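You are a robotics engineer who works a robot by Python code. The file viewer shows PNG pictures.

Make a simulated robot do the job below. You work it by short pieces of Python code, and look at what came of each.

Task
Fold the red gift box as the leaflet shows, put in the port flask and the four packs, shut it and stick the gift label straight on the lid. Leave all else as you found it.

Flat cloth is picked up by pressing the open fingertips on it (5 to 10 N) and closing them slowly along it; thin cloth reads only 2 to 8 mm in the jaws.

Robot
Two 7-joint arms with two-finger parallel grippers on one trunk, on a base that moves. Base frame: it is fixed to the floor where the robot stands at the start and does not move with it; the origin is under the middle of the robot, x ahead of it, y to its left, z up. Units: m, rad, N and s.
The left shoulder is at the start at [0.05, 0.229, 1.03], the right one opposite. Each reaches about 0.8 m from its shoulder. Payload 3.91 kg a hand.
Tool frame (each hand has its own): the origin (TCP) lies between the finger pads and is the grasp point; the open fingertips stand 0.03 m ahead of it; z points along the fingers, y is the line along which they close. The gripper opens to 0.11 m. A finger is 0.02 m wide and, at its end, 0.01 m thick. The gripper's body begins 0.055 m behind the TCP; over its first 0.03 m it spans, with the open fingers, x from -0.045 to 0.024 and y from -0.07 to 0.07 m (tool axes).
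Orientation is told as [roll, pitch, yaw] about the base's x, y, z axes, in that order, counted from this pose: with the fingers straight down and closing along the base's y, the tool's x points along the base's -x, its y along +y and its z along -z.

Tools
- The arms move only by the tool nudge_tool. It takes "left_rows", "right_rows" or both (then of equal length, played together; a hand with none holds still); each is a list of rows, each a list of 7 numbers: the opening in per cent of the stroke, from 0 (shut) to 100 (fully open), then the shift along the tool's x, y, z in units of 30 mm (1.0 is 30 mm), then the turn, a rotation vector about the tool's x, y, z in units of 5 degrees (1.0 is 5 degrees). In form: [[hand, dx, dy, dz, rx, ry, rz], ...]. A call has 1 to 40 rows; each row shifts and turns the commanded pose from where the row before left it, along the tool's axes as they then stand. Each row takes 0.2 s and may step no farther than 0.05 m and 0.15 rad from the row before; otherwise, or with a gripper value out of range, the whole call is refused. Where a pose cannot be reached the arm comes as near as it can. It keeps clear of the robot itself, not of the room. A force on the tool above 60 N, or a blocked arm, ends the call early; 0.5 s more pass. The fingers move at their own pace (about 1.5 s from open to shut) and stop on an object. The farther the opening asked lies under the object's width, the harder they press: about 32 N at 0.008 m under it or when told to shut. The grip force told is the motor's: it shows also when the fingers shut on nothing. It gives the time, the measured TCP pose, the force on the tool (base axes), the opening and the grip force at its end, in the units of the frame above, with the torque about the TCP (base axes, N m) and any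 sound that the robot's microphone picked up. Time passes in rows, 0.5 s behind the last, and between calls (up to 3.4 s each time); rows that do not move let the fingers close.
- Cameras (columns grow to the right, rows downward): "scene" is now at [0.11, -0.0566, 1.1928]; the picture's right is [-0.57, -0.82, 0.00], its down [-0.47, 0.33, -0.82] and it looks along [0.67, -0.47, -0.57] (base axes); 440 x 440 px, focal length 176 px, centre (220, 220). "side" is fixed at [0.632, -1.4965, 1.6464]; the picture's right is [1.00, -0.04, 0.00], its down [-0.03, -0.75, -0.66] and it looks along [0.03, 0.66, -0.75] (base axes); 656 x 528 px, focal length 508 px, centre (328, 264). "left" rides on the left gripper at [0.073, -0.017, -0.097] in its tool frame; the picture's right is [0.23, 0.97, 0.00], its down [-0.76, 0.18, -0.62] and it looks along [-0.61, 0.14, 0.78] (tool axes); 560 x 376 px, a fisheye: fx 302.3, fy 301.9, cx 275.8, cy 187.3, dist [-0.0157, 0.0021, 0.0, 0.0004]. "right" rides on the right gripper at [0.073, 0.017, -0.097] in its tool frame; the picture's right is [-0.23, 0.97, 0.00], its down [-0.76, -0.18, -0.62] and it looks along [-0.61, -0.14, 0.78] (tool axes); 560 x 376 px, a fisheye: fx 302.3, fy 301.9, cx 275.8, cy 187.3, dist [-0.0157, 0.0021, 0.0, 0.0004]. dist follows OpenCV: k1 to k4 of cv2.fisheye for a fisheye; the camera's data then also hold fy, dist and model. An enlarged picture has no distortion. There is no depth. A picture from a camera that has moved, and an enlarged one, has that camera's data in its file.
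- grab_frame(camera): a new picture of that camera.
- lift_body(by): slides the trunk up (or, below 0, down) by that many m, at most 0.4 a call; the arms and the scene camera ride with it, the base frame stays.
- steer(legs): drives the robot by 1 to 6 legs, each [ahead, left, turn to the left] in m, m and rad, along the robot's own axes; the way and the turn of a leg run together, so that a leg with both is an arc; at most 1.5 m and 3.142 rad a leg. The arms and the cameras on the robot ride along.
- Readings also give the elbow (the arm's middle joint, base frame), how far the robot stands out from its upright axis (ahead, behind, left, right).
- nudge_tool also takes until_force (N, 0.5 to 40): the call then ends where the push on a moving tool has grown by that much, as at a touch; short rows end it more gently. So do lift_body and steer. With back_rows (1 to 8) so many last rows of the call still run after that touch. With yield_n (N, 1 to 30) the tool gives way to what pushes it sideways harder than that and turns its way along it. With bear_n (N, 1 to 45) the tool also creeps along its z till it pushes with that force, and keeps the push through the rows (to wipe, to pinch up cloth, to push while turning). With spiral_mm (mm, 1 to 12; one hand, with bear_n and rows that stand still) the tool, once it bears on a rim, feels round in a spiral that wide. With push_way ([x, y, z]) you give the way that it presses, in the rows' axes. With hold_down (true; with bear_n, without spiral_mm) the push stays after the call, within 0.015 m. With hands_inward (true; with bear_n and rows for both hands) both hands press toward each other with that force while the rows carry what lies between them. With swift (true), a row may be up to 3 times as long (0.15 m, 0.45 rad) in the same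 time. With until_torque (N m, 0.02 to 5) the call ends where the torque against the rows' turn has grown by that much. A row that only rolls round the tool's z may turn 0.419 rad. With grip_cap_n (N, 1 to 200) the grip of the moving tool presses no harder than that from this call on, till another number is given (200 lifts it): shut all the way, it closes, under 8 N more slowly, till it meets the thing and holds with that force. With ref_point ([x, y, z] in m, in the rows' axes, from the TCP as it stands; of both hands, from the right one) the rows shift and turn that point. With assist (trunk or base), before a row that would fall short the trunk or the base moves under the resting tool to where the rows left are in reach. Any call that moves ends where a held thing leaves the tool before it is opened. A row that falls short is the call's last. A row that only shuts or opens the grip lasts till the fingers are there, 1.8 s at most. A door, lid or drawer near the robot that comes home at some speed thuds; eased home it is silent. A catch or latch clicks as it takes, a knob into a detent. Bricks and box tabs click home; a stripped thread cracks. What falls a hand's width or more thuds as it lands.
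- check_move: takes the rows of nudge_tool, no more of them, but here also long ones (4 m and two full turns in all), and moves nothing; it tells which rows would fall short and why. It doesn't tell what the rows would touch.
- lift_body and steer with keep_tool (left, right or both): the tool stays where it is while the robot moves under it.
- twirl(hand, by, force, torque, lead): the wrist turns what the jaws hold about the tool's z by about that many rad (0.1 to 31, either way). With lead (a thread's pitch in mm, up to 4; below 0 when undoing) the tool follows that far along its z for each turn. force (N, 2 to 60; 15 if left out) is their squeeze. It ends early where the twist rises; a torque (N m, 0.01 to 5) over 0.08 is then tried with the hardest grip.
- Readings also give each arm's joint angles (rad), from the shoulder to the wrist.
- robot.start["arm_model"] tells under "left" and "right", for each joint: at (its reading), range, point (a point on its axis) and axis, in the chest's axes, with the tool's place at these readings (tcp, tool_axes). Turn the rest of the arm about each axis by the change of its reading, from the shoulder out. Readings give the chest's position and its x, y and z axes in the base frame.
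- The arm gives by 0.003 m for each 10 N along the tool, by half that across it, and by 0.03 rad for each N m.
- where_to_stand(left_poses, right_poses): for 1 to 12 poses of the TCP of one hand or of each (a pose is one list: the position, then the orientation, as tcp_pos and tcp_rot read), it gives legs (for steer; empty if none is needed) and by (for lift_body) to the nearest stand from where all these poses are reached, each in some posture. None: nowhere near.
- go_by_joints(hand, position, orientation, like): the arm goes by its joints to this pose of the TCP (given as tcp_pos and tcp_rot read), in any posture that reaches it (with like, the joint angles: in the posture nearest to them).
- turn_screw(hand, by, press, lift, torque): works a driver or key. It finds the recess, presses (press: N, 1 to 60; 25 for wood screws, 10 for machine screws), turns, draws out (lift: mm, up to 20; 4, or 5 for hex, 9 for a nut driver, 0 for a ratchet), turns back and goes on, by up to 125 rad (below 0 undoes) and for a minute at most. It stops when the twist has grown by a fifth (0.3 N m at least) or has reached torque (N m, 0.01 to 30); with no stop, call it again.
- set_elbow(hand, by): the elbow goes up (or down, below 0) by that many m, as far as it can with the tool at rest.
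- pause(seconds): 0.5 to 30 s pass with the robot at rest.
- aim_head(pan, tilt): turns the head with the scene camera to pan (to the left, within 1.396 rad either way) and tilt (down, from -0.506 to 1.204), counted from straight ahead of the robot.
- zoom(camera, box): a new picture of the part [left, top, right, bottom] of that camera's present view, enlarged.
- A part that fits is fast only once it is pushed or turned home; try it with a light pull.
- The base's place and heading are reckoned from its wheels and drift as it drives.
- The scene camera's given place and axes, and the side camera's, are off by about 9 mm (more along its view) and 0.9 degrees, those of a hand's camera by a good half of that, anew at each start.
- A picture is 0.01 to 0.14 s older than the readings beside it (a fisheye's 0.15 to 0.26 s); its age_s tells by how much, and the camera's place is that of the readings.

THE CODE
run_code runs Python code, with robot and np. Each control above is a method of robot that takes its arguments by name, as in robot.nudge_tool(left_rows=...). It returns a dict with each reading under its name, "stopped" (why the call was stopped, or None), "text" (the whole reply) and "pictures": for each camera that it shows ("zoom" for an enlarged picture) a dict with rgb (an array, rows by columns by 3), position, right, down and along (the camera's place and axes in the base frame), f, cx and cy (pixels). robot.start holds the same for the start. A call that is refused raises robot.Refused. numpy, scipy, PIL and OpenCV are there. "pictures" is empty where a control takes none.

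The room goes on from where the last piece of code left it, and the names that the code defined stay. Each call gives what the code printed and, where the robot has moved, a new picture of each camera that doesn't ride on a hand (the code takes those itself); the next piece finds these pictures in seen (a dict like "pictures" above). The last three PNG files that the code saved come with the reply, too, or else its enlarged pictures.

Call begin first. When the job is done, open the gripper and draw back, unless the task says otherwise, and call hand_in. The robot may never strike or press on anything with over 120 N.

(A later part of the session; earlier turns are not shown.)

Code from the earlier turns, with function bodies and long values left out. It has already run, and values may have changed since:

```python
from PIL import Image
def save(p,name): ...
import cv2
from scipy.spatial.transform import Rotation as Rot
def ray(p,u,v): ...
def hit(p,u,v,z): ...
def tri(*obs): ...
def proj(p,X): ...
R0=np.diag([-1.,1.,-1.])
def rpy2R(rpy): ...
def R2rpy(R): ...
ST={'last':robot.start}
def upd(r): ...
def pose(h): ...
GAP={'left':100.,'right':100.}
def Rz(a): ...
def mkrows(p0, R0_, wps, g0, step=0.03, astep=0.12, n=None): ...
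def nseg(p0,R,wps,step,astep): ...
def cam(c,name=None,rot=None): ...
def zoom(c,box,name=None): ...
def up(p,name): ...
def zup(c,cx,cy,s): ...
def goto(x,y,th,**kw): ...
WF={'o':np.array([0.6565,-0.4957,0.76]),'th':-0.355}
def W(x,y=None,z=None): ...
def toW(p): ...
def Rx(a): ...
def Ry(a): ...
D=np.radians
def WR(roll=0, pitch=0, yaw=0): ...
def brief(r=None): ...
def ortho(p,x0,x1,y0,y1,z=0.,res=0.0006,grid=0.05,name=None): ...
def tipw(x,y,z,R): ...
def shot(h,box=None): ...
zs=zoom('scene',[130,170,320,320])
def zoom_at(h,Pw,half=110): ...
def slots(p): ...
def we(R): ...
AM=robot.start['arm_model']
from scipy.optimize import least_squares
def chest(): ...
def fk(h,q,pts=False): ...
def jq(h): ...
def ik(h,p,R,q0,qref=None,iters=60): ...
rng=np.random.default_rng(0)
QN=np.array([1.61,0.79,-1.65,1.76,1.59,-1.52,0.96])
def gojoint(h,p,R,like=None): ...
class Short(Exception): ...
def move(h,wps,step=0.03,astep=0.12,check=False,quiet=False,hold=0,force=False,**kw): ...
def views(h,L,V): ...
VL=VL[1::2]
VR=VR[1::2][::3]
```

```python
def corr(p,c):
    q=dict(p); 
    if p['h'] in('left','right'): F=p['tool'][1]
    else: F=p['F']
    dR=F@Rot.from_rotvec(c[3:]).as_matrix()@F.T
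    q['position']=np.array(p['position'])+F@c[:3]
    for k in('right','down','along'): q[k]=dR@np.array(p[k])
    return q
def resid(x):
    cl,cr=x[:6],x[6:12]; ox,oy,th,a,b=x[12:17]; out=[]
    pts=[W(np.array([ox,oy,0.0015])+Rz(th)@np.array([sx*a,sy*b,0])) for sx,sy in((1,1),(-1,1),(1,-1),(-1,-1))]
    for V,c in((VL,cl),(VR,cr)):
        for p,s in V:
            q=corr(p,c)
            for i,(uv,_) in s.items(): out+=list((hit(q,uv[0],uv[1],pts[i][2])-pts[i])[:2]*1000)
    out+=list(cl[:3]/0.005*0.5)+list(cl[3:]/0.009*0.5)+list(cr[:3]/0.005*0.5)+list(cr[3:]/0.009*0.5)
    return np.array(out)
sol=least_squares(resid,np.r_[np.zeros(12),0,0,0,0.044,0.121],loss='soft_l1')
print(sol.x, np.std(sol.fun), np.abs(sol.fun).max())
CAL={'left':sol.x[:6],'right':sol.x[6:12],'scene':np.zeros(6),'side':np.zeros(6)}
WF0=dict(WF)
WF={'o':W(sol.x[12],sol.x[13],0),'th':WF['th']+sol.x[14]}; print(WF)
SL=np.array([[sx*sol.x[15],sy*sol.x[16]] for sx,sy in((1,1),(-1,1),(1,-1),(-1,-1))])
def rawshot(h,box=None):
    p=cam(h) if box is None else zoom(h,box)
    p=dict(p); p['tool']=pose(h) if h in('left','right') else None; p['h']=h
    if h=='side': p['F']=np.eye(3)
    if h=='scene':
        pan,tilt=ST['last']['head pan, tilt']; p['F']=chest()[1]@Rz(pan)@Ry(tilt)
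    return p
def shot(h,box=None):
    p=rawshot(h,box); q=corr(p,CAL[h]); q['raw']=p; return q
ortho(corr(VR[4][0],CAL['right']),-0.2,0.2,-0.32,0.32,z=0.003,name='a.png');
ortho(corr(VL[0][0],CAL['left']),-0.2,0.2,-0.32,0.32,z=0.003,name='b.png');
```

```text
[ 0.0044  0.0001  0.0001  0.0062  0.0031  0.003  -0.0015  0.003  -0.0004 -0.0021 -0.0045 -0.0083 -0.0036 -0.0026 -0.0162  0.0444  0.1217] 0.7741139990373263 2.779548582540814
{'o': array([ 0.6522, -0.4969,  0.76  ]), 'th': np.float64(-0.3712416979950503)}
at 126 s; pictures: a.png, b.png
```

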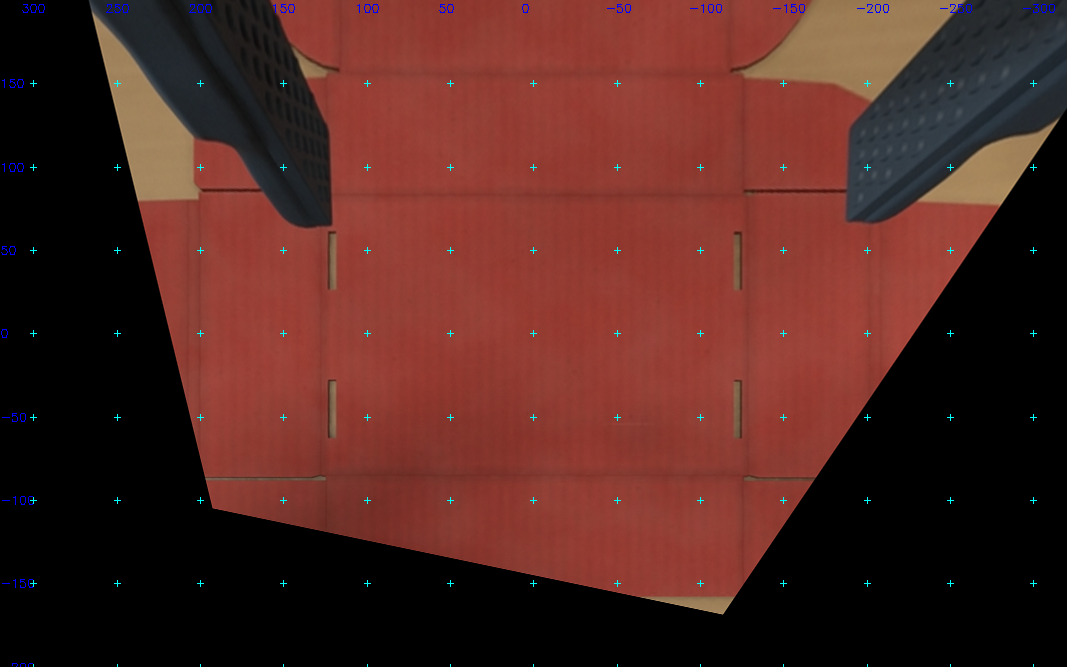

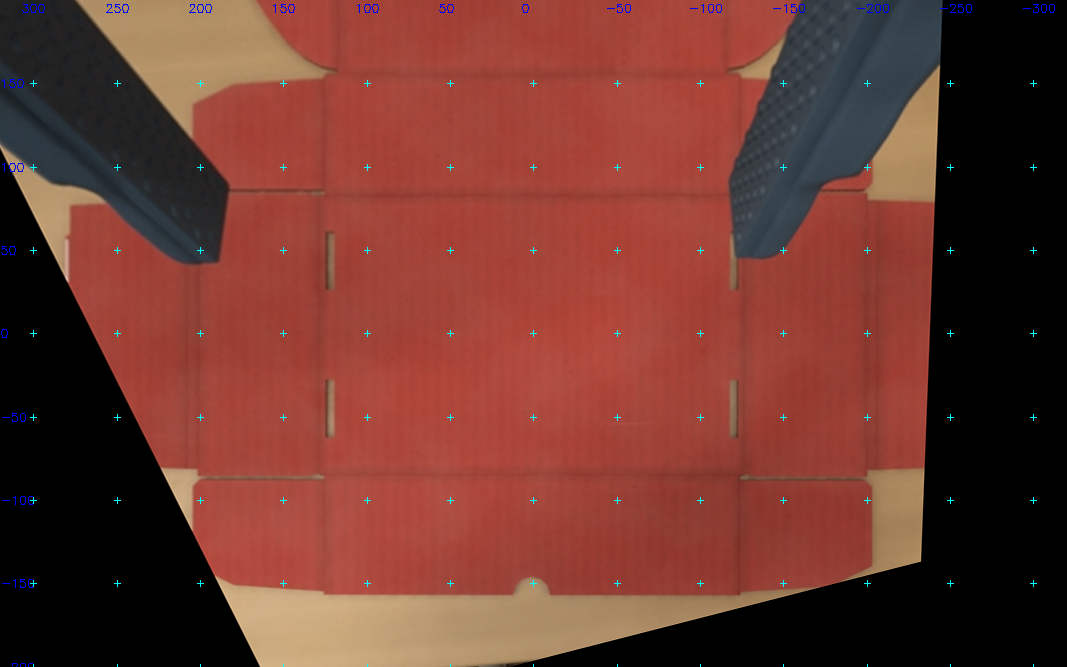

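```python
# hinge model: panel -> (parent, axis point, axis dir, polygon in flat coords)
def mir(P): return [(x,-y) for x,y in P]
PAN={'base':(None,None,None,[(-.084,-.127),(.084,-.127),(.084,.127),(-.084,.127)]),
 'F':('base',(-.084,0),(0,1),[(-.084,-.1245),(-.157,-.1245),(-.157,.1245),(-.084,.1245)]),
 'B':('base',(.084,0),(0,-1),[(.084,-.1245),(.156,-.1245),(.156,.1245),(.084,.1245)]),
 'lid':('B',(.156,0),(0,-1),[(.156,-.118),(.324,-.118),(.324,.118),(.156,.118)]),
 'tuck':('lid',(.324,0),(0,-1),[(.324,-.113),(.38,-.113),(.389,-.107),(.393,-.095),(.393,.095),(.389,.107),(.38,.113),(.324,.113)])}
for s,n in((1,'L'),(-1,'R')):
    m=(lambda P:P) if s==1 else mir
    PAN['eF'+n]=('F',(0,s*.1245),(s,0),m([(-.087,.1245),(-.087,.204),(-.139,.204),(-.151,.18),(-.155,.1245)]))
    PAN['eB'+n]=('B',(0,s*.1245),(s,0),m([(.087,.1245),(.087,.204),(.138,.204),(.15,.18),(.154,.1245)]))
    PAN['S'+n]=('base',(0,s*.127),(s,0),m([(-.084,.127),(.084,.127),(.084,.201),(-.084,.201)]))
    PAN['P'+n]=('S'+n,(0,s*.201),(s,0),m([(-.08,.201),(.08,.201),(.08,.207),(-.08,.207)]))
    PAN['I'+n]=('P'+n,(0,s*.207),(s,0),m([(-.08,.207),(.08,.207),(.078,.278),(-.078,.278)]))
    PAN['D'+n]=('lid',(0,s*.118),(s,0),m([(.159,.118),(.165,.135),(.19,.159),(.232,.182),(.295,.182),(.317,.118)]))
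ANG={k:0. for k in PAN}; HZ=0.0015
def T(k,ang=None):
    ang=ang or ANG
    par,c,a,_=PAN[k]
    if par is None: return np.eye(3),np.zeros(3)
    R,t=T(par,ang); c=np.array([c[0],c[1],HZ]); Ri=Rot.from_rotvec(np.array([a[0],a[1],0.])*D(ang[k])).as_matrix()
    return R@Ri,R@(c-Ri@c)+t
def pp(k,x,y,z=HZ,ang=None):
    R,t=T(k,ang); return R@np.array([x,y,z])+t
def overlay(p,name=None,ang=None,keys=None,flip=None,scale=1):
    im=p['rgb'].copy()
    if scale!=1: im=cv2.resize(im,None,fx=scale,fy=scale,interpolation=cv2.INTER_CUBIC)
    for k in (keys or PAN):
        P=np.array([W(pp(k,x,y,ang=ang)) for x,y in PAN[k][3]]); P=np.vstack([P,P[:1]])
        Q=np.vstack([np.linspace(P[i],P[i+1],8) for i in range(len(P)-1)])
        if ((Q-p['position'])@p['along']).min()<0.01: continue
        cv2.polylines(im,[np.int32((proj(p,Q)*scale-0.5)*16)],False,(0,255,255),1,cv2.LINE_AA,4)
    if flip if flip is not None else p['h'] in('left','right'): im=im[::-1,::-1]
    if name: Image.fromarray(np.ascontiguousarray(im)).save(name)
    return im
ps=rawshot('scene',[130,170,320,320]); pd=rawshot('side',[220,100,500,320])
pd0=[((250,92),(-.078,.278)),((369,114),(.078,.278)),((67,409),(-.078,-.278)),((235,170),(-.0444,.1217)),((306,186),(.0444,.1217)),((158,307),(-.0444,-.1217)),((238,327),(.0444,-.1217)),((543,239),(.324,.118)),((503,389),(.324,-.118)),((61,288),(-.157,-.1245)),((147,150),(-.157,.1245))]
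def old(c,r_): return WF0['o']+Rz(WF0['th'])@np.array([0.46-r_*0.0006,0.32-c*0.0006,0.003])
ps0=[(proj(zs,old(*a))[0],b) for a,b in [((78,625),(.078,.278)),((70,883),(-.078,.278)),((1005,635),(.078,-.278)),((999,899),(-.078,-.278)),((320,1017),(-.157,.1245)),((737,1025),(-.157,-.1245)),((354,225),(.324,.118)),((744,227),(.324,-.118)),((334,683),(.0444,.1217)),((330,831),(-.0444,.1217)),((741,688),(.0444,-.1217)),((736,838),(-.0444,-.1217))]]
zs=dict(zs); zs['h']='scene'; zs['F']=ps['F']
for nm,p,obs in(('side',pd,pd0),('scene',zs,ps0)):
    f=lambda c:np.r_[np.concatenate([proj(corr(p,c),W(b[0],b[1],0.0025))[0]-np.array(a) for a,b in obs]),c[:3]/0.009,c[3:]/0.015]
    s=least_squares(f,np.zeros(6)); CAL[nm]=s.x; print(nm,s.x,s.fun.round(1))
overlay(corr(ps,CAL['scene']),'a.png',scale=2); overlay(corr(pd,CAL['side']),'b.png')
move('right',[(W(-0.15,-0.03,0.42),WR(0,0,0),20)],hold=3)
p=shot('scene'); u,v=proj(p,pose('right')[0])[0]; save(zoom('scene',[u-40,v-45,u+40,v+35]),'c.png')
```

```text
side [ 0.0015  0.0043  0.0117 -0.0079  0.006  -0.0005] [ 0.2 -0.4 -0.4  0.8  0.6 -1.4 -0.6  0.5 -0.1 -0.3  0.2  1.5 -0.8  0.6  0.9 -0.7  0.4  0.1 -0.7 -1.2  0.3  0.5  0.2  0.5  1.3 -0.5  0.4 -0. ]
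scene [-0.0048 -0.0104 -0.0095  0.003  -0.0059  0.0127] [-0.3 -0.2  0.2 -0.3 -0.1  0.6 -0.2 -0.3  0.4  0.4  0.2  0.3 -0.6 -0.5  0.  -0.3  0.   0.2  0.2 -0.1 -0.2  0.4  0.3 -0.2 -0.5 -1.2 -1.1  0.2 -0.4
  0.8]
t 128.1 stop: None chest [0.1911, -0.321, 1.158] 
  l tcp [-0.1227  0.3003  0.3307] tip [-0.1227  0.3004  0.3007] rpy [0.2 0.  1.2] F [-0.7 -0.3  0.1] gap 0.1097 0.1
  r tcp [-0.1506 -0.029   0.4195] tip [-0.1505 -0.029   0.3895] rpy [ 0.1 -0.1  0.1] F [-0.1 -0.8 -0.2] gap 0.0219 0.0
at 128 s; pictures: scene, side, a.png, b.png, c.png
```

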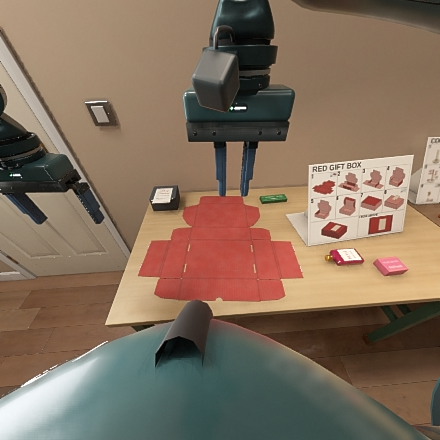

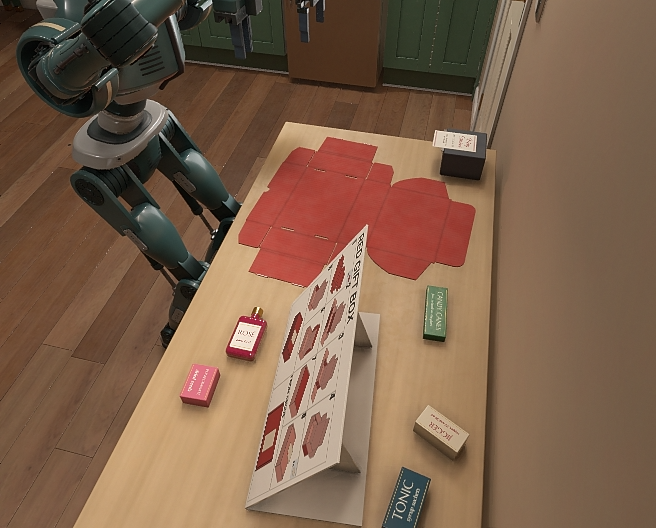

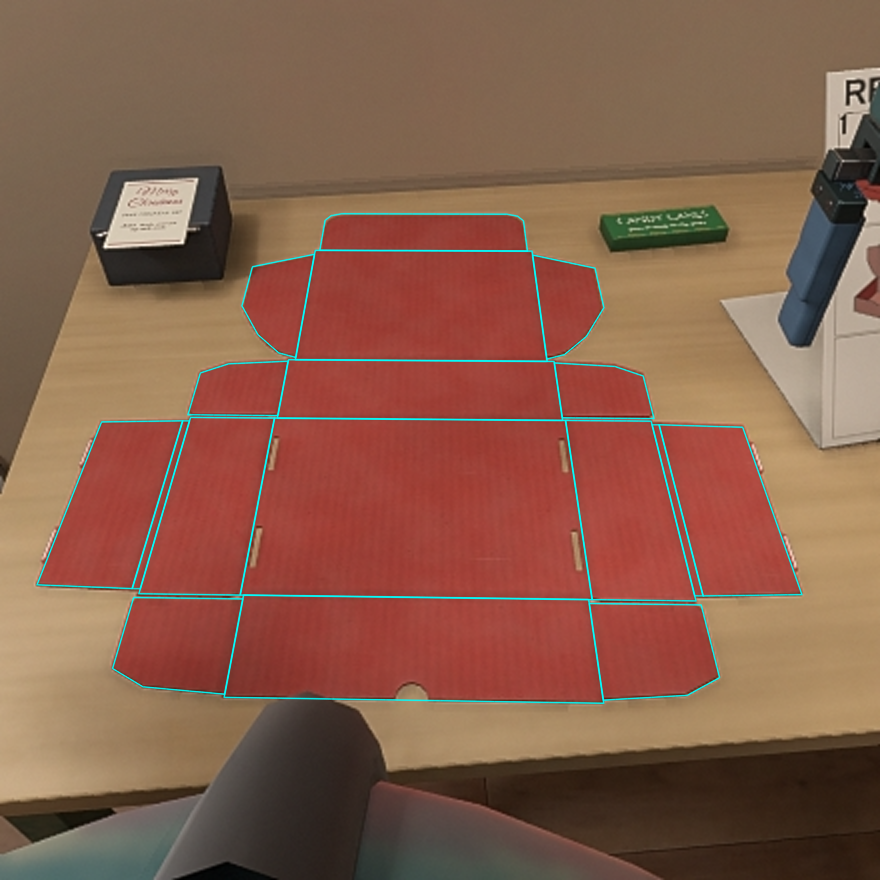

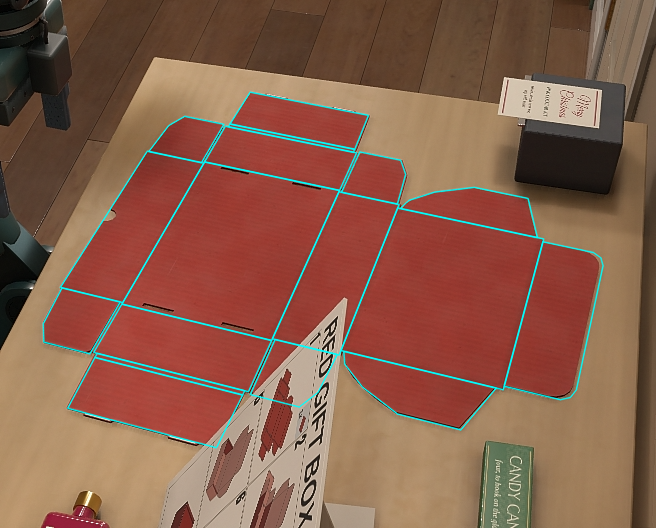

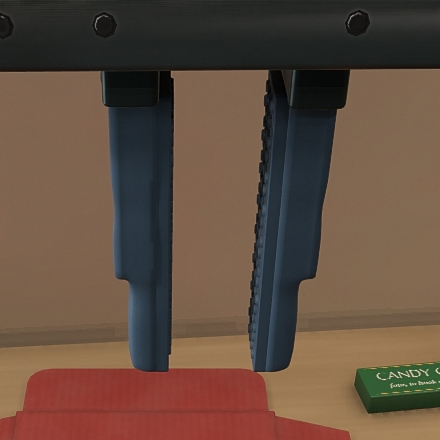

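```python
def fine(h,p,R,g=None,tol=0.0007,**kw):
    r=move(h,[(p,R,g)],quiet=True,**kw)
    for i in range(2):
        q,Q=pose(h)
        if r['stopped'] or (np.linalg.norm(q-p)<tol and Rot.from_matrix(Q.T@R).magnitude()<0.007): break
        r=move(h,[(p,R)],quiet=True)
    return r
def G(w): return min(100.,w/0.11*100)
def at(P,R,off=(0,0,0.03)):  # tcp position so that tool point off lies at work point P
    return W(P)-R@np.array(off,float)
def press(h,n,**kw):
    return upd(robot.nudge_tool(**{h+'_rows':[[GAP[h],0,0,0,0,0,0]]*3},bear_n=n,hold_down=True,**kw))
def touch(h,d,f=3,step=0.002,**kw):
    p,R=pose(h); return move(h,[(p+Rz(WF['th'])@np.array(d,float),R)],step=step,until_force=f,quiet=True,**kw)
move('right',[(W(-0.15,-0.12,0.25),WR(0,0,45),G(0.04))],quiet=True)
RL=WR(0,0,-90)
move('left',[(W(0.02,0.10,0.15),RL,G(0.06))],quiet=True)
fine('left',at((0.025,0.08,0.012),RL),RL)
touch('left',(0,0,-0.015)); press('left',15); brief()
RR=Rz(WF['th'])@Ry(D(-8))@Rz(D(90))@R0; print(RR[:,1],RR[:,2])
# tool y at yaw 90 is -x(W): finger nearest to the robot is on +y
g=0.04; offp=(0,g/2,0.03)
move('right',[(at((-0.168,-0.04,0.08),RR,offp),RR)],quiet=True)
fine('right',at((-0.165,-0.04,0.012),RR,offp),RR); brief()
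overlay(shot('right'),'a.png',scale=2);
```

```text
t 138.4 stop: None chest [0.1886, -0.3224, 1.1564] 
  l tcp [0.0263 0.0802 0.0322] tip [0.0263 0.0803 0.0022] rpy [ -0.    0.2 -89.7] F [-5.   1.3 15. ] gap 0.0593 0.0
  r tcp [-0.1528 -0.1209  0.252 ] tip [-0.1528 -0.1209  0.222 ] rpy [ 0.  -0.1 44.7] F [1.  0.1 0.1] gap 0.0399 0.1
[-0.9228  0.3592 -0.1392] [ 0.1297 -0.0505 -0.9903]
t 142.9 stop: None chest [0.1895, -0.3211, 1.1589] 
  l tcp [0.0263 0.0801 0.0322] tip [0.0263 0.0802 0.0022] rpy [ -0.    0.2 -89.7] F [-4.   1.5 15.3] gap 0.0593 0.1
  r tcp [-0.1492 -0.0408  0.0446] tip [-0.1451 -0.0409  0.0149] rpy [-7.7  0.1 90.4] F [0.1 0.7 0. ] gap 0.0399 0.2
at 143 s; pictures: scene, side, a.png
```

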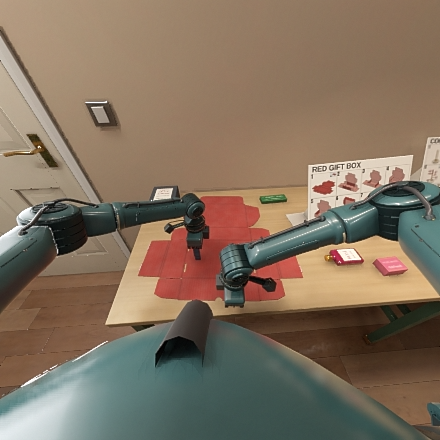

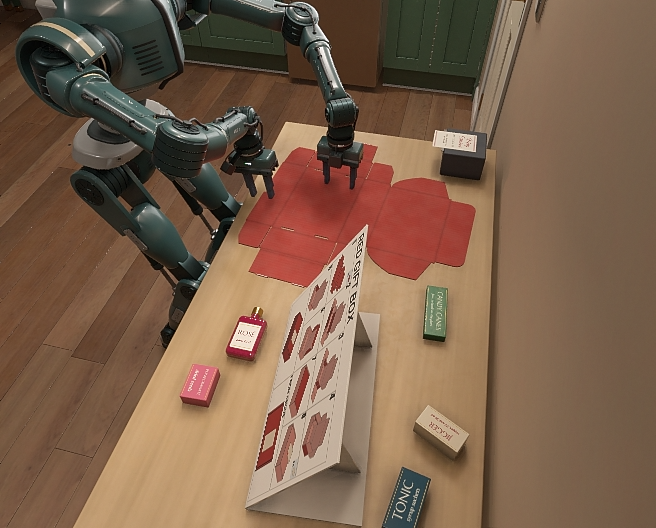

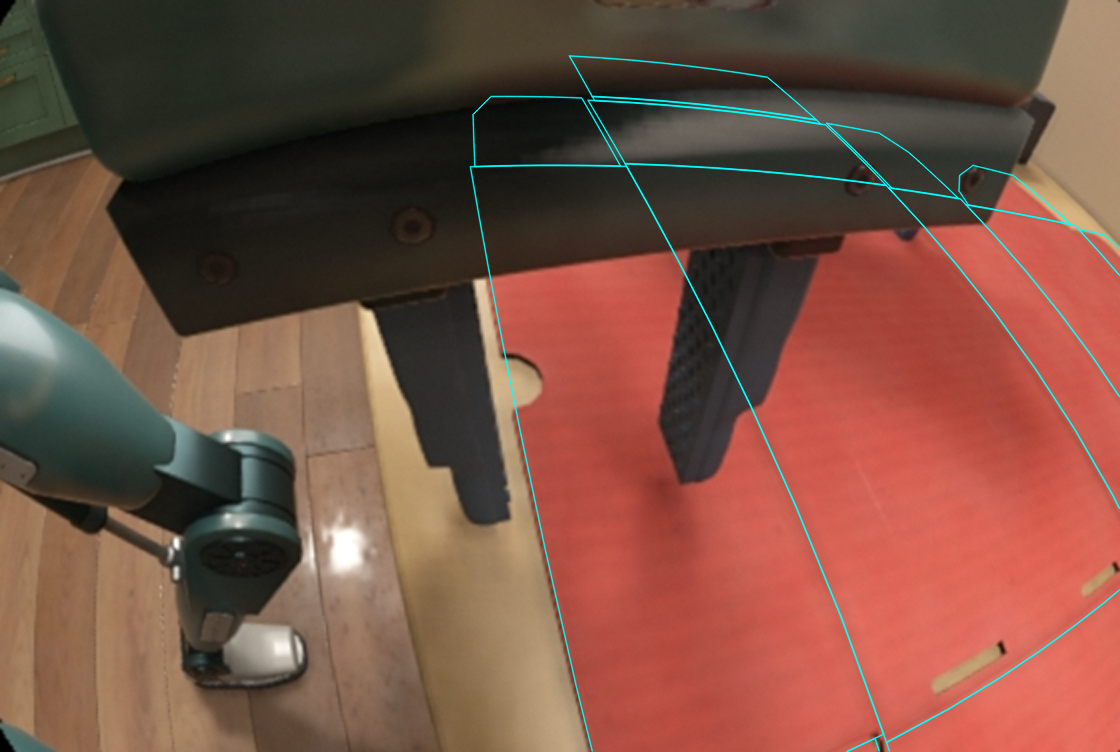

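```python
def tp(h,off): p,R=pose(h); return toW(p+R@np.array(off,float))
def FW(h): return (Rz(WF['th']).T@np.array(ST['last'][h+'_force'])).round(1)
touch('right',(0,0,-0.016),f=2); print(tp('right',offp),FW('right'))
p,R=pose('right'); move('right',[(p+[0,0,0.0004],R)],quiet=True); print(tp('right',offp),FW('right'))
r=touch('right',(0.012,0,0),f=4,step=0.001); print(r['stopped'],tp('right',offp),FW('right'),FW('left'))
overlay(shot('right'),'a.png',scale=2);
```

```text
[-0.1646 -0.0403  0.0013] [ 0.2 -0.5  1.8]
[-0.1645 -0.0404  0.0015] [ 0.1 -0.2  0.7]
None [-0.1567 -0.04    0.0025] [-3.8 -0.6 -0.8] [-2.4  1.5 15.7]
at 148 s; pictures: scene, side, a.png
```

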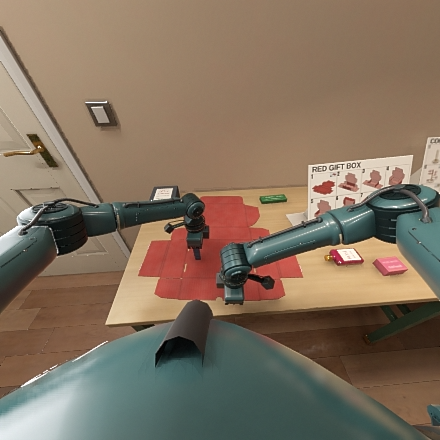

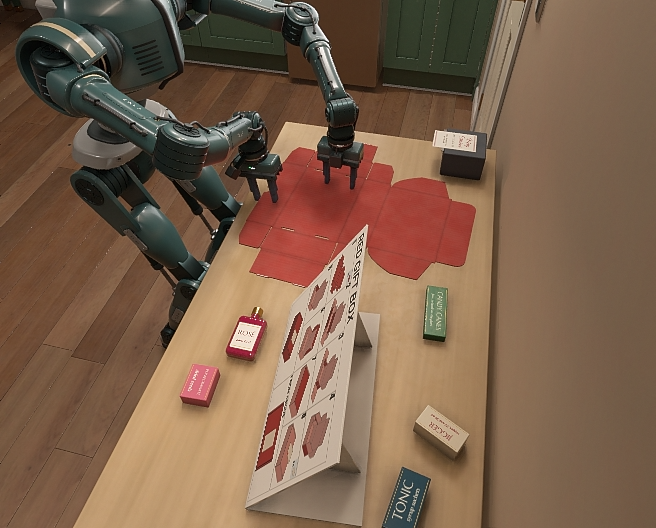

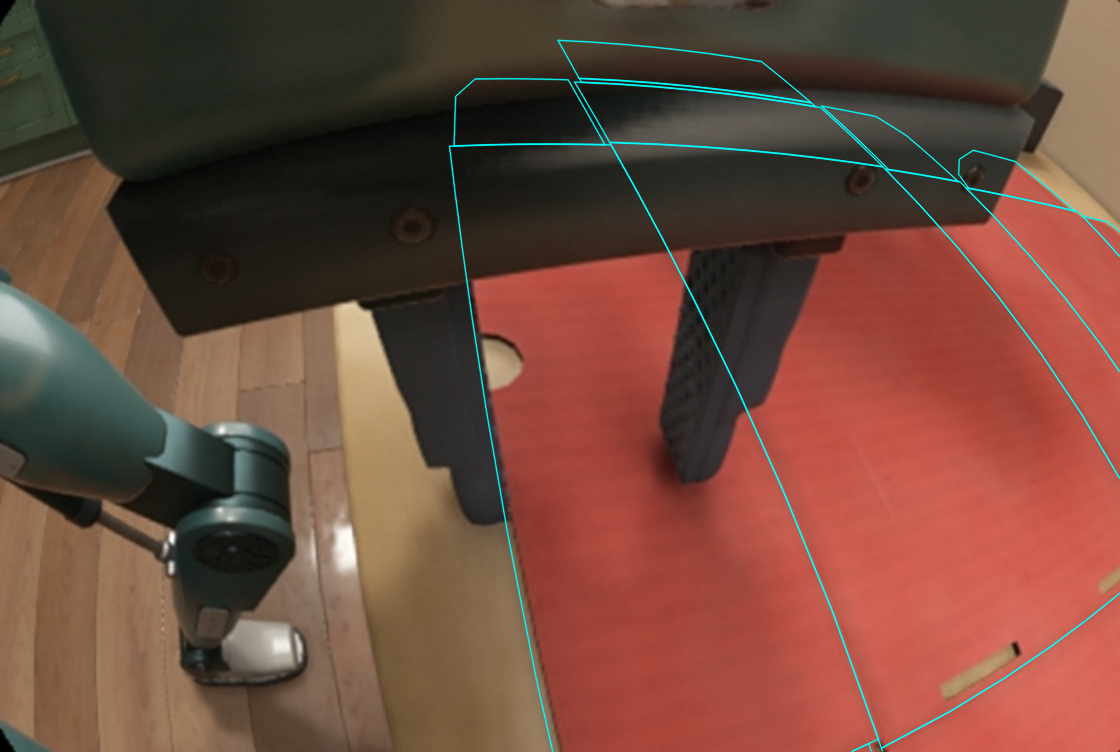

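```python
def rel(h,ds,step=0.004,**kw):
    p,R=pose(h); wps=[(p+Rz(WF['th'])@np.array(d,float),R) for d in ds]
    return move(h,wps,step=step,quiet=True,**kw)
def arcF(a,L=0.073): return np.array([-L*np.cos(D(a)),0,L*np.sin(D(a))])
r=rel('right',[arcF(a)-arcF(0)+[0.001,0,0] for a in (0,3,6,9,12,16,20)],hold=2)
print(r['stopped'],tp('right',offp),FW('right'),FW('left'))
ANG['F']=20
overlay(shot('right'),'a.png',scale=2,keys=['F','base']);
```

```text
None [-0.1478 -0.0403  0.0274] [-0.2  0.9  0.3] [-1.   0.  13.6]
at 151 s; pictures: scene, side, a.png
```

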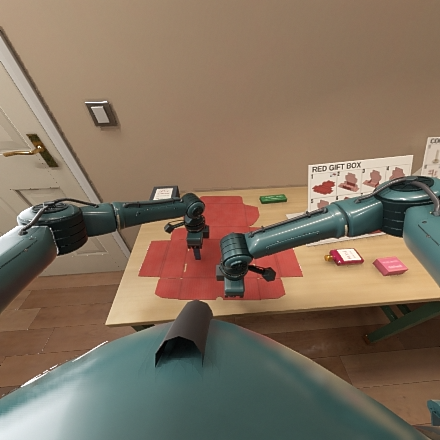

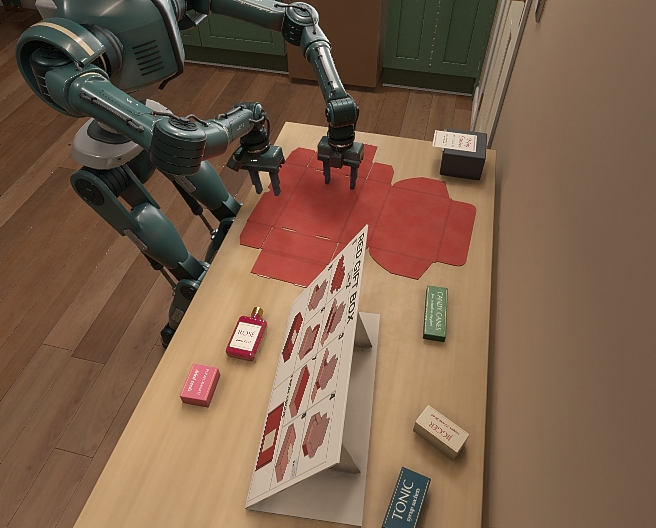

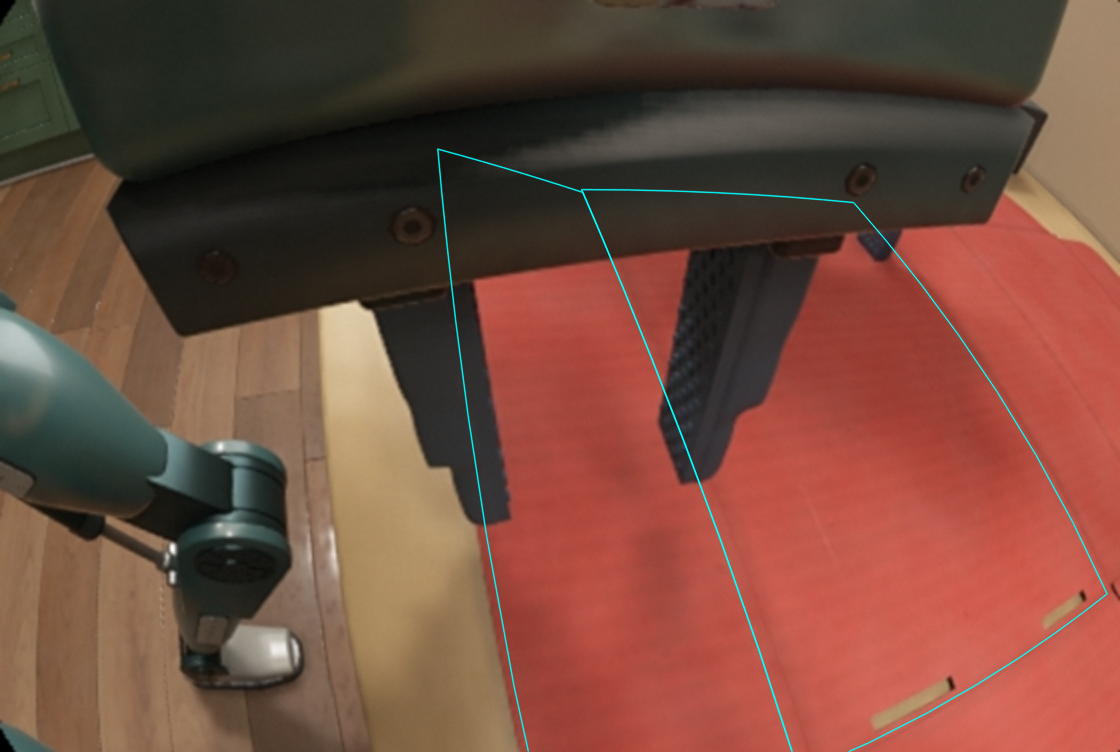

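```python
ANG['F']=0
overlay(shot('scene',[130,170,320,320]),'a.png',scale=2)
save(shot('side',[225,170,325,270]),'b.png')
p=shot('right',[180,40,420,200]); up(p,'c.png')
```

```text
at 151 s; pictures: a.png, b.png, c.png
```

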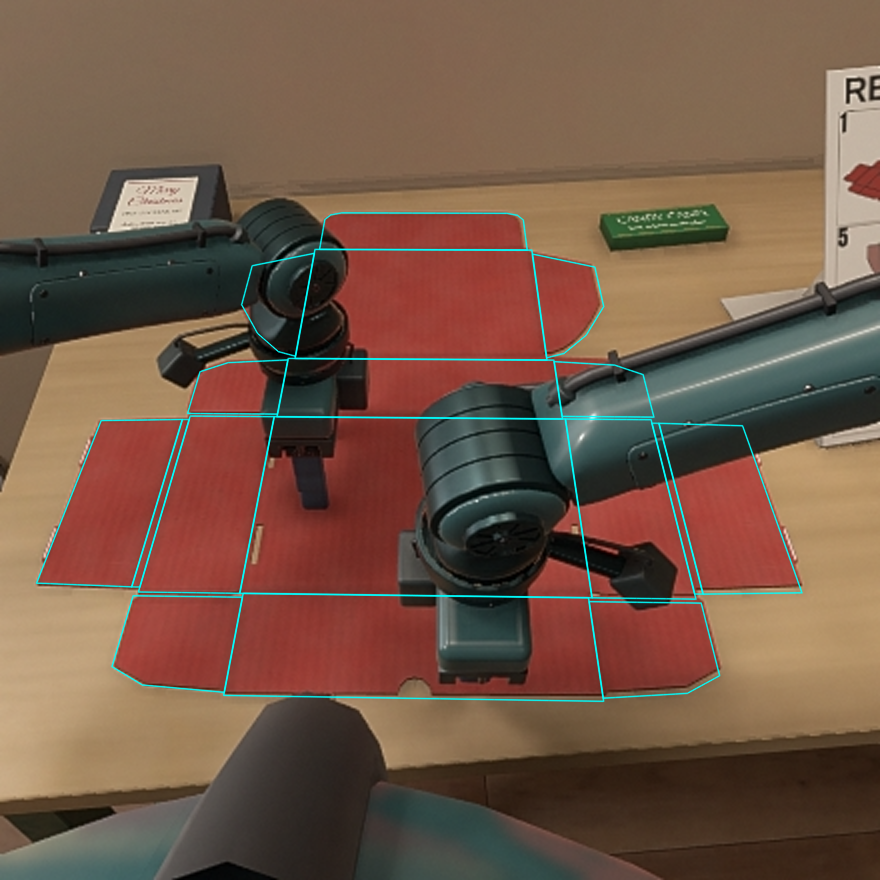

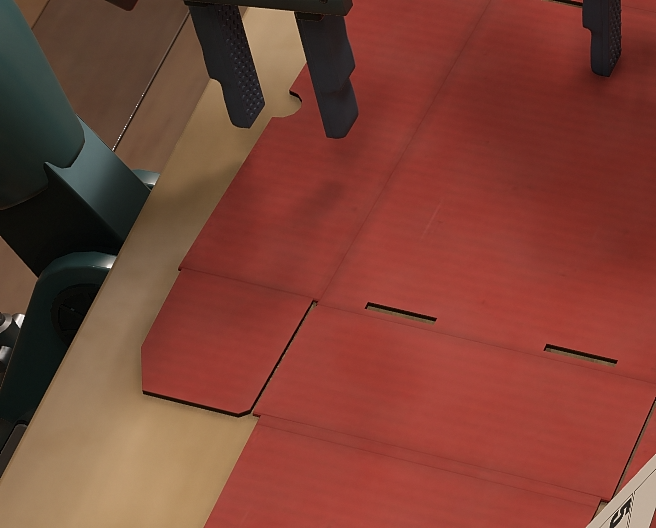

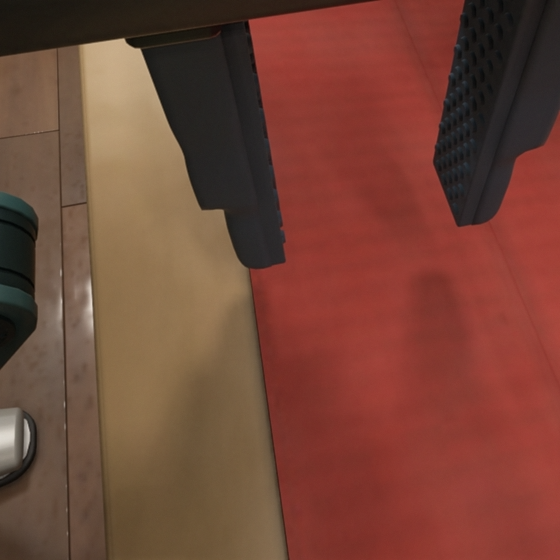

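```python
def rigid(A,B):
    A=np.array(A)[:,:2];B=np.array(B)[:,:2];a=A.mean(0);b=B.mean(0);Hh=(A-a).T@(B-b)
    th=np.arctan2(Hh[0,1]-Hh[1,0],Hh[0,0]+Hh[1,1]); t=b-Rz(th)[:2,:2]@a
    return t,th,np.abs((A@Rz(th)[:2,:2].T+t)-B).max()
def setW(t,th):
    global WF
    WF={'o':W(t[0],t[1],0),'th':WF['th']+th}
def locate(ps,apply=True):
    A=[];B=[]
    for p in ps:
        for i,(uv,P) in slots(p).items(): A.append(SL[i]);B.append(P[:2])
    if len(set(map(tuple,A)))<2: print('too few slots',len(A)); return
    t,th,e=rigid(A,B); print('shift',t,'deg',np.degrees(th).round(2),'err',round(e,4),'n',len(A))
    if apply: setW(t,th)
rel('right',[(0,0,0.08)],step=0.03)
rel('left',[(0,0,0.03)],step=0.01)
move('right',[(W(-0.16,0,0.14),WR(0,0,0),G(0.07))],quiet=True)
move('left',[(W(0.05,0.02,0.08),WR(0,0,-90),G(0.04))],quiet=True,hold=2)
locate([shot('right'),shot('left'),zoom_at('right',[0,0,0],200)])
RL=Rz(WF['th'])@Rx(D(-10))@Rz(D(-90))@R0
fine('left',at((0.04,0.0,0.014),RL),RL)
touch('left',(0,0,-0.015)); press('left',25); brief()
RR=WR(0,-2,0); offe=(-0.01,0,0.03)
fine('right',at((-0.165,0,0.010),RR,offe),RR)
touch('right',(0,0,-0.014),f=2); print(tp('right',offe),FW('right'))
r=touch('right',(0.018,0,0.0002),f=6,step=0.001); print(r['stopped'],tp('right',offe),FW('right'),FW('left'))
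overlay(shot('right'),'a.png',scale=2,keys=['F','base']);
```

```text
too few slots 0
t 161.2 stop: None chest [0.1897, -0.3192, 1.1652] 
  l tcp [0.0389 0.0048 0.0349] tip [ 0.039  -0.0002  0.0053] rpy [  0.2  -9.6 -89.9] F [-6.   6.6 24. ] gap 0.0398 0.6
  r tcp [-0.1627  0.002   0.1396] tip [-0.1626  0.002   0.1096] rpy [ 0.1 -0.2  0.2] F [-0.1 -0.7  0.4] gap 0.0699 0.0
[-0.1658  0.0002  0.0012] [-0.8  0.   0. ]
stopped in row 19 (right hand): the force on the tool changed by as much as was asked; the commanded pose now lies on the row's line, as far along as the tool got [-0.1531  0.0002  0.0004] [-0.  -0.4  0.1] [-2.6  5.  23.6]
at 171 s; pictures: scene, side, a.png
```

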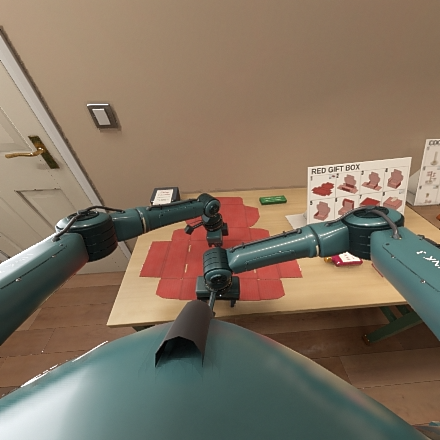

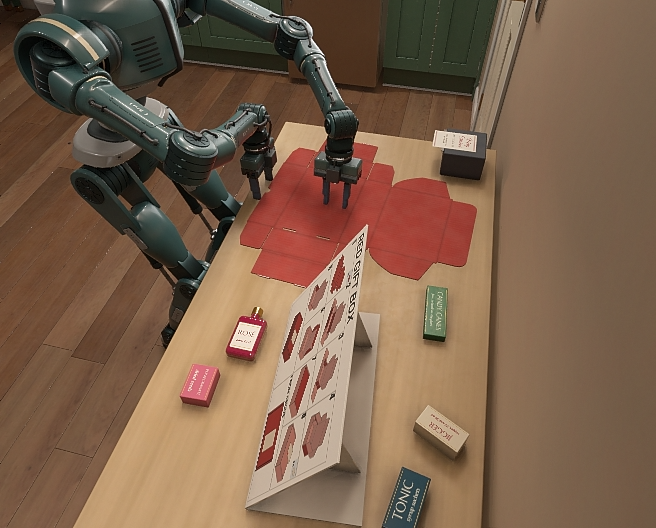

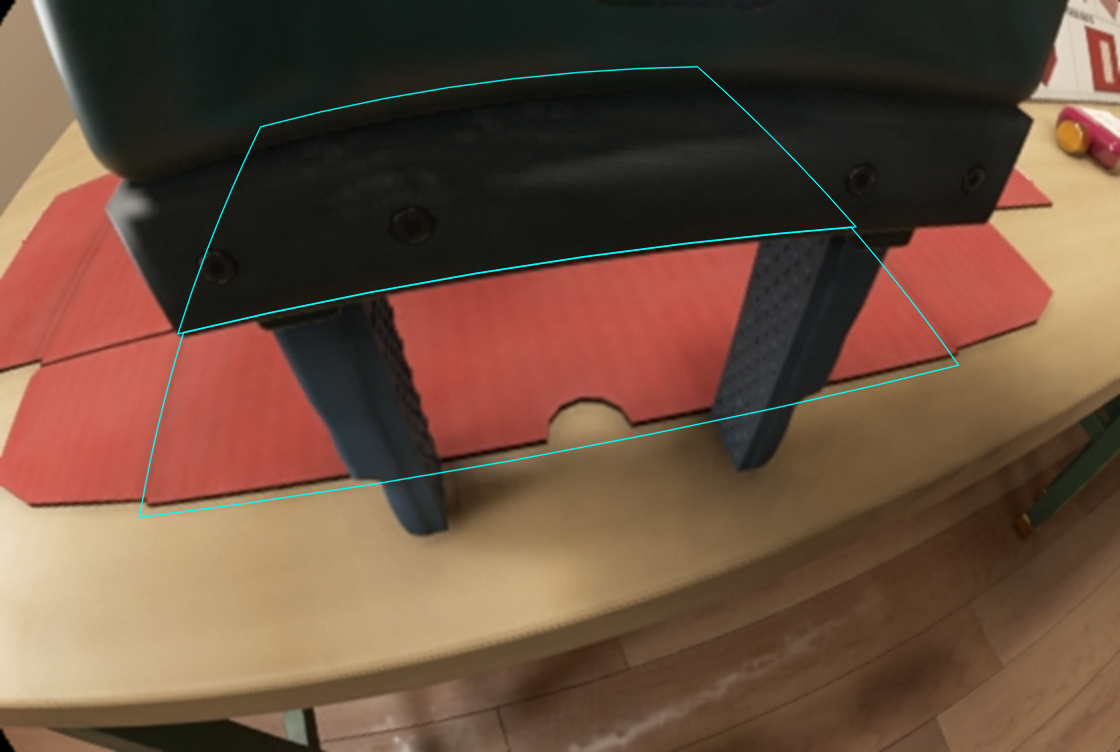

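```python
r=rel('right',[(0.007,0,0)],step=0.002,hold=2); print(tp('right',offe),FW('right'),FW('left'))
for a0,a1 in((0,4),(4,10),(10,20)):
    r=rel('right',[arcF(a)-arcF(a0) for a in np.linspace(a0,a1,4)[1:]],hold=2); print(a1,tp('right',offe),FW('right'),FW('left'))
overlay(shot('right'),'a.png',scale=2,keys=['F','base']);
```

```text
[-0.152   0.0011  0.0001] [-8.8 -0.3  0.1] [ 0.2  4.5 22.6]
4 [-0.1524  0.0008  0.0053] [-7.8 -1.  -0.9] [ 1.7  4.8 22.8]
10 [-0.1464  0.0003  0.0134] [-0.4  0.2 -0.1] [-0.2  4.1 23.5]
20 [-0.1442  0.0004  0.0236] [ 0.1 -0.3  0.4] [ 1.   4.5 23.2]
at 176 s; pictures: scene, side, a.png
```

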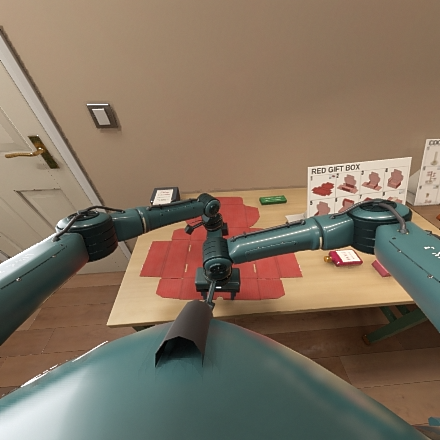

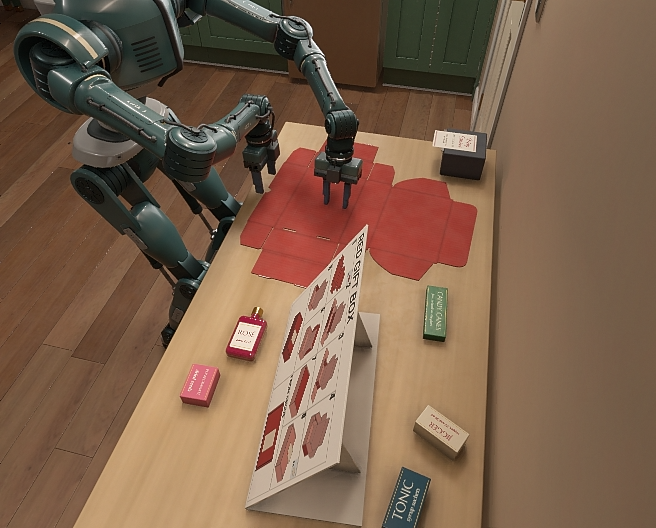

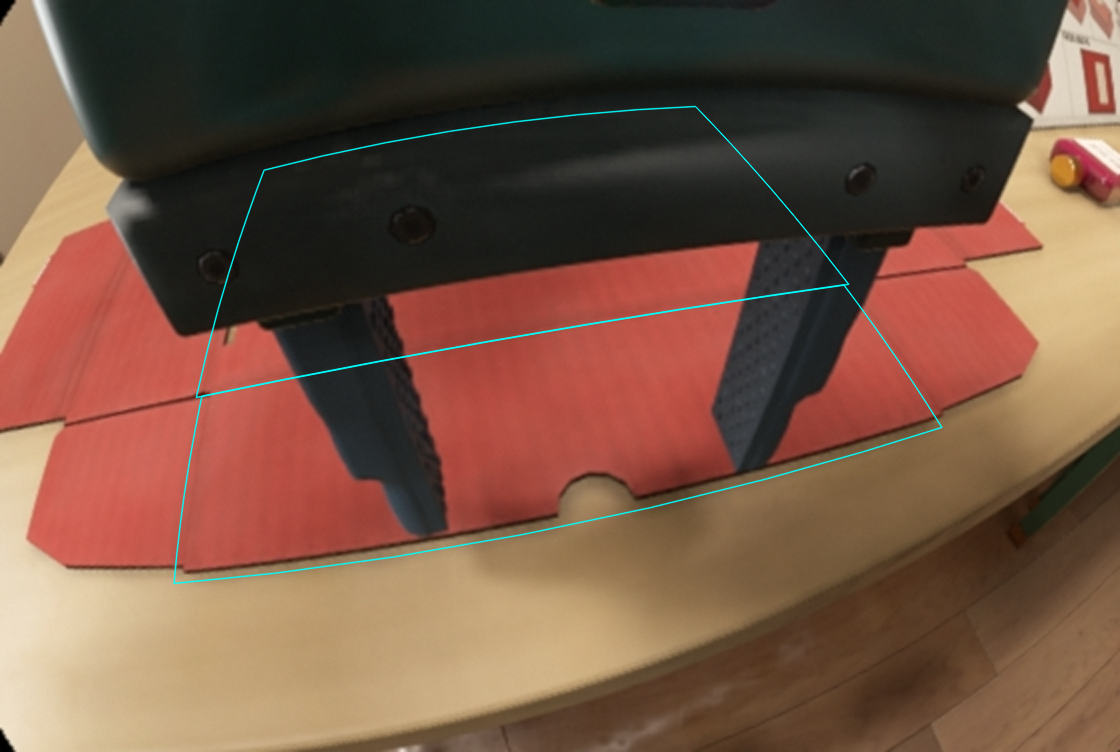

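```python
move('right',[(at((-0.162,0,0.02),RR,offe),RR)],quiet=True)
fine('right',at((-0.158,0,0.006),RR,offe),RR)
touch('right',(0,0,-0.010),f=2); print(tp('right',offe),FW('right'))
x0=tp('right',offe)[0]; pre=np.array([-0.152+0.009-x0,0,0])
ds=[pre*[0.5,0,0],pre]+[pre+arcF(a,0.071)-arcF(0,0.071) for a in (4,10,17,25,33,40)]
r=rel('right',ds,step=0.02,hold=2); print(r['stopped'],tp('right',offe),FW('right'),FW('left'))
ANG['F']=40
overlay(shot('right'),'a.png',scale=2,keys=['F','base']);
```

```text
[-0.1576  0.0009  0.0007] [ 0.4 -0.7  0.6]
None [-0.1254  0.0017  0.0468] [ 1.2  0.8 -0.6] [ 3.1  3.1 23.9]
at 182 s; pictures: scene, side, a.png
```

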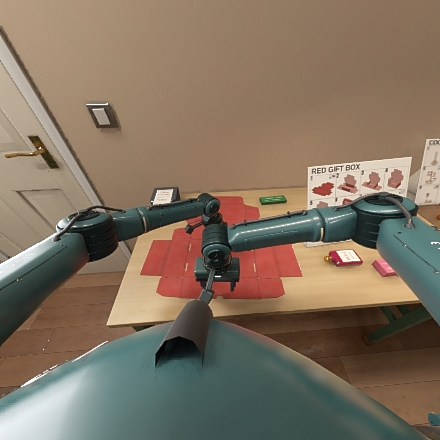

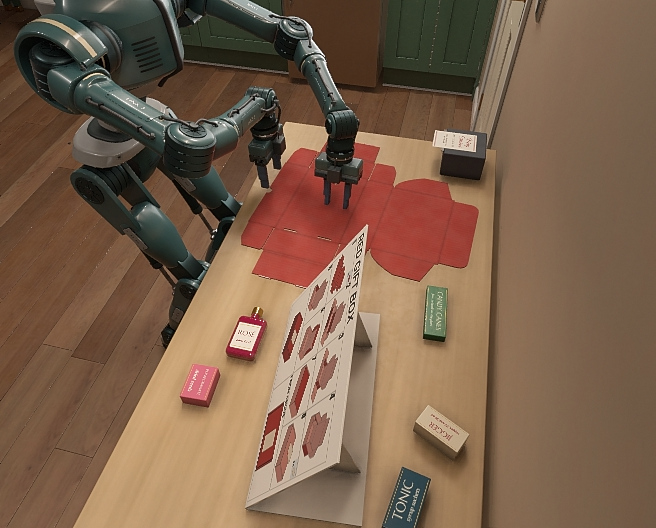

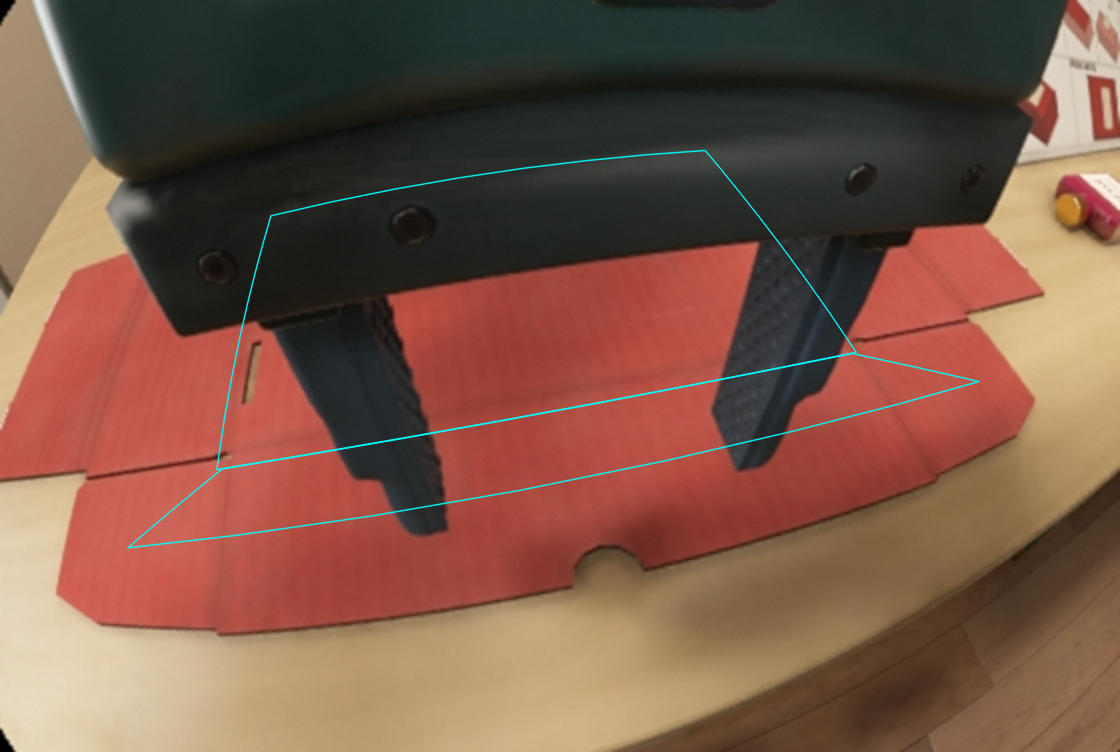

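```python
ANG['F']=0
rel('left',[(0,0,0.04)],step=0.01)
move('left',[(W(0.0,0.12,0.2),WR(0,0,-90),G(0.07))],quiet=True)
move('right',[(W(-0.10,-0.03,0.2),WR(0,0,0),G(0.09))],quiet=True,hold=2)
locate([zoom_at('right',[0,0,0],150),zoom_at('left',[0,0,0],150)])
overlay(shot('right'),'b.png',scale=2)
move('right',[(W(-0.16,-0.06,0.15),WR(0,0,90))],quiet=True)
RL=WR(0,0,-180)
move('left',[(W(0.05,0.06,0.12),WR(0,0,-150)),(W(0.06,0.035,0.08),RL)],quiet=True)
fine('left',at((0.06,0.035,0.014),RL),RL)
touch('left',(0,0,-0.015)); press('left',25); brief(); print(jq('left'))
g=0.09; offp=(0,g/2,0.03); RR=Rz(WF['th'])@Ry(D(-4))@Rz(D(90))@R0
move('right',[(at((-0.163,0.03,0.03),RR,offp),RR)],quiet=True)
fine('right',at((-0.163,0.03,0.008),RR,offp),RR)
touch('right',(0,0,-0.012),f=2); print(tp('right',offp),FW('right'))
x0=tp('right',offp)[0]
r=rel('right',[(-0.157+0.007-x0,0,0)],step=0.003,hold=2); print(tp('right',offp),FW('right'),FW('left'))
up(shot('right',[220,60,380,180]),'a.png')
```

```text
shift [ 0.0059 -0.0024] deg 0.09 err 0.0007 n 7
t 198.8 stop: None chest [0.1872, -0.3205, 1.1596] 
  l tcp [0.06   0.0353 0.0314] tip [0.0601 0.0352 0.0014] rpy [  0.1   0.1 179.7] F [-6.7  2.8 23.1] gap 0.0694 0.0
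  r tcp [-0.1611 -0.0587  0.1516] tip [-0.1611 -0.0587  0.1216] rpy [ 0.1 -0.2 90. ] F [-0.3  0.4 -0.7] gap 0.0896 0.0
[ 1.269  0.037 -1.656  0.792  1.419 -1.295 -2.368]
[-0.164   0.0303  0.0011] [-0.6  0.3 -0.7]
[-0.1546  0.0292  0.001 ] [-6.9 -0.6  0.2] [-2.7  1.3 25.3]
at 206 s; pictures: scene, side, b.png, a.png
```

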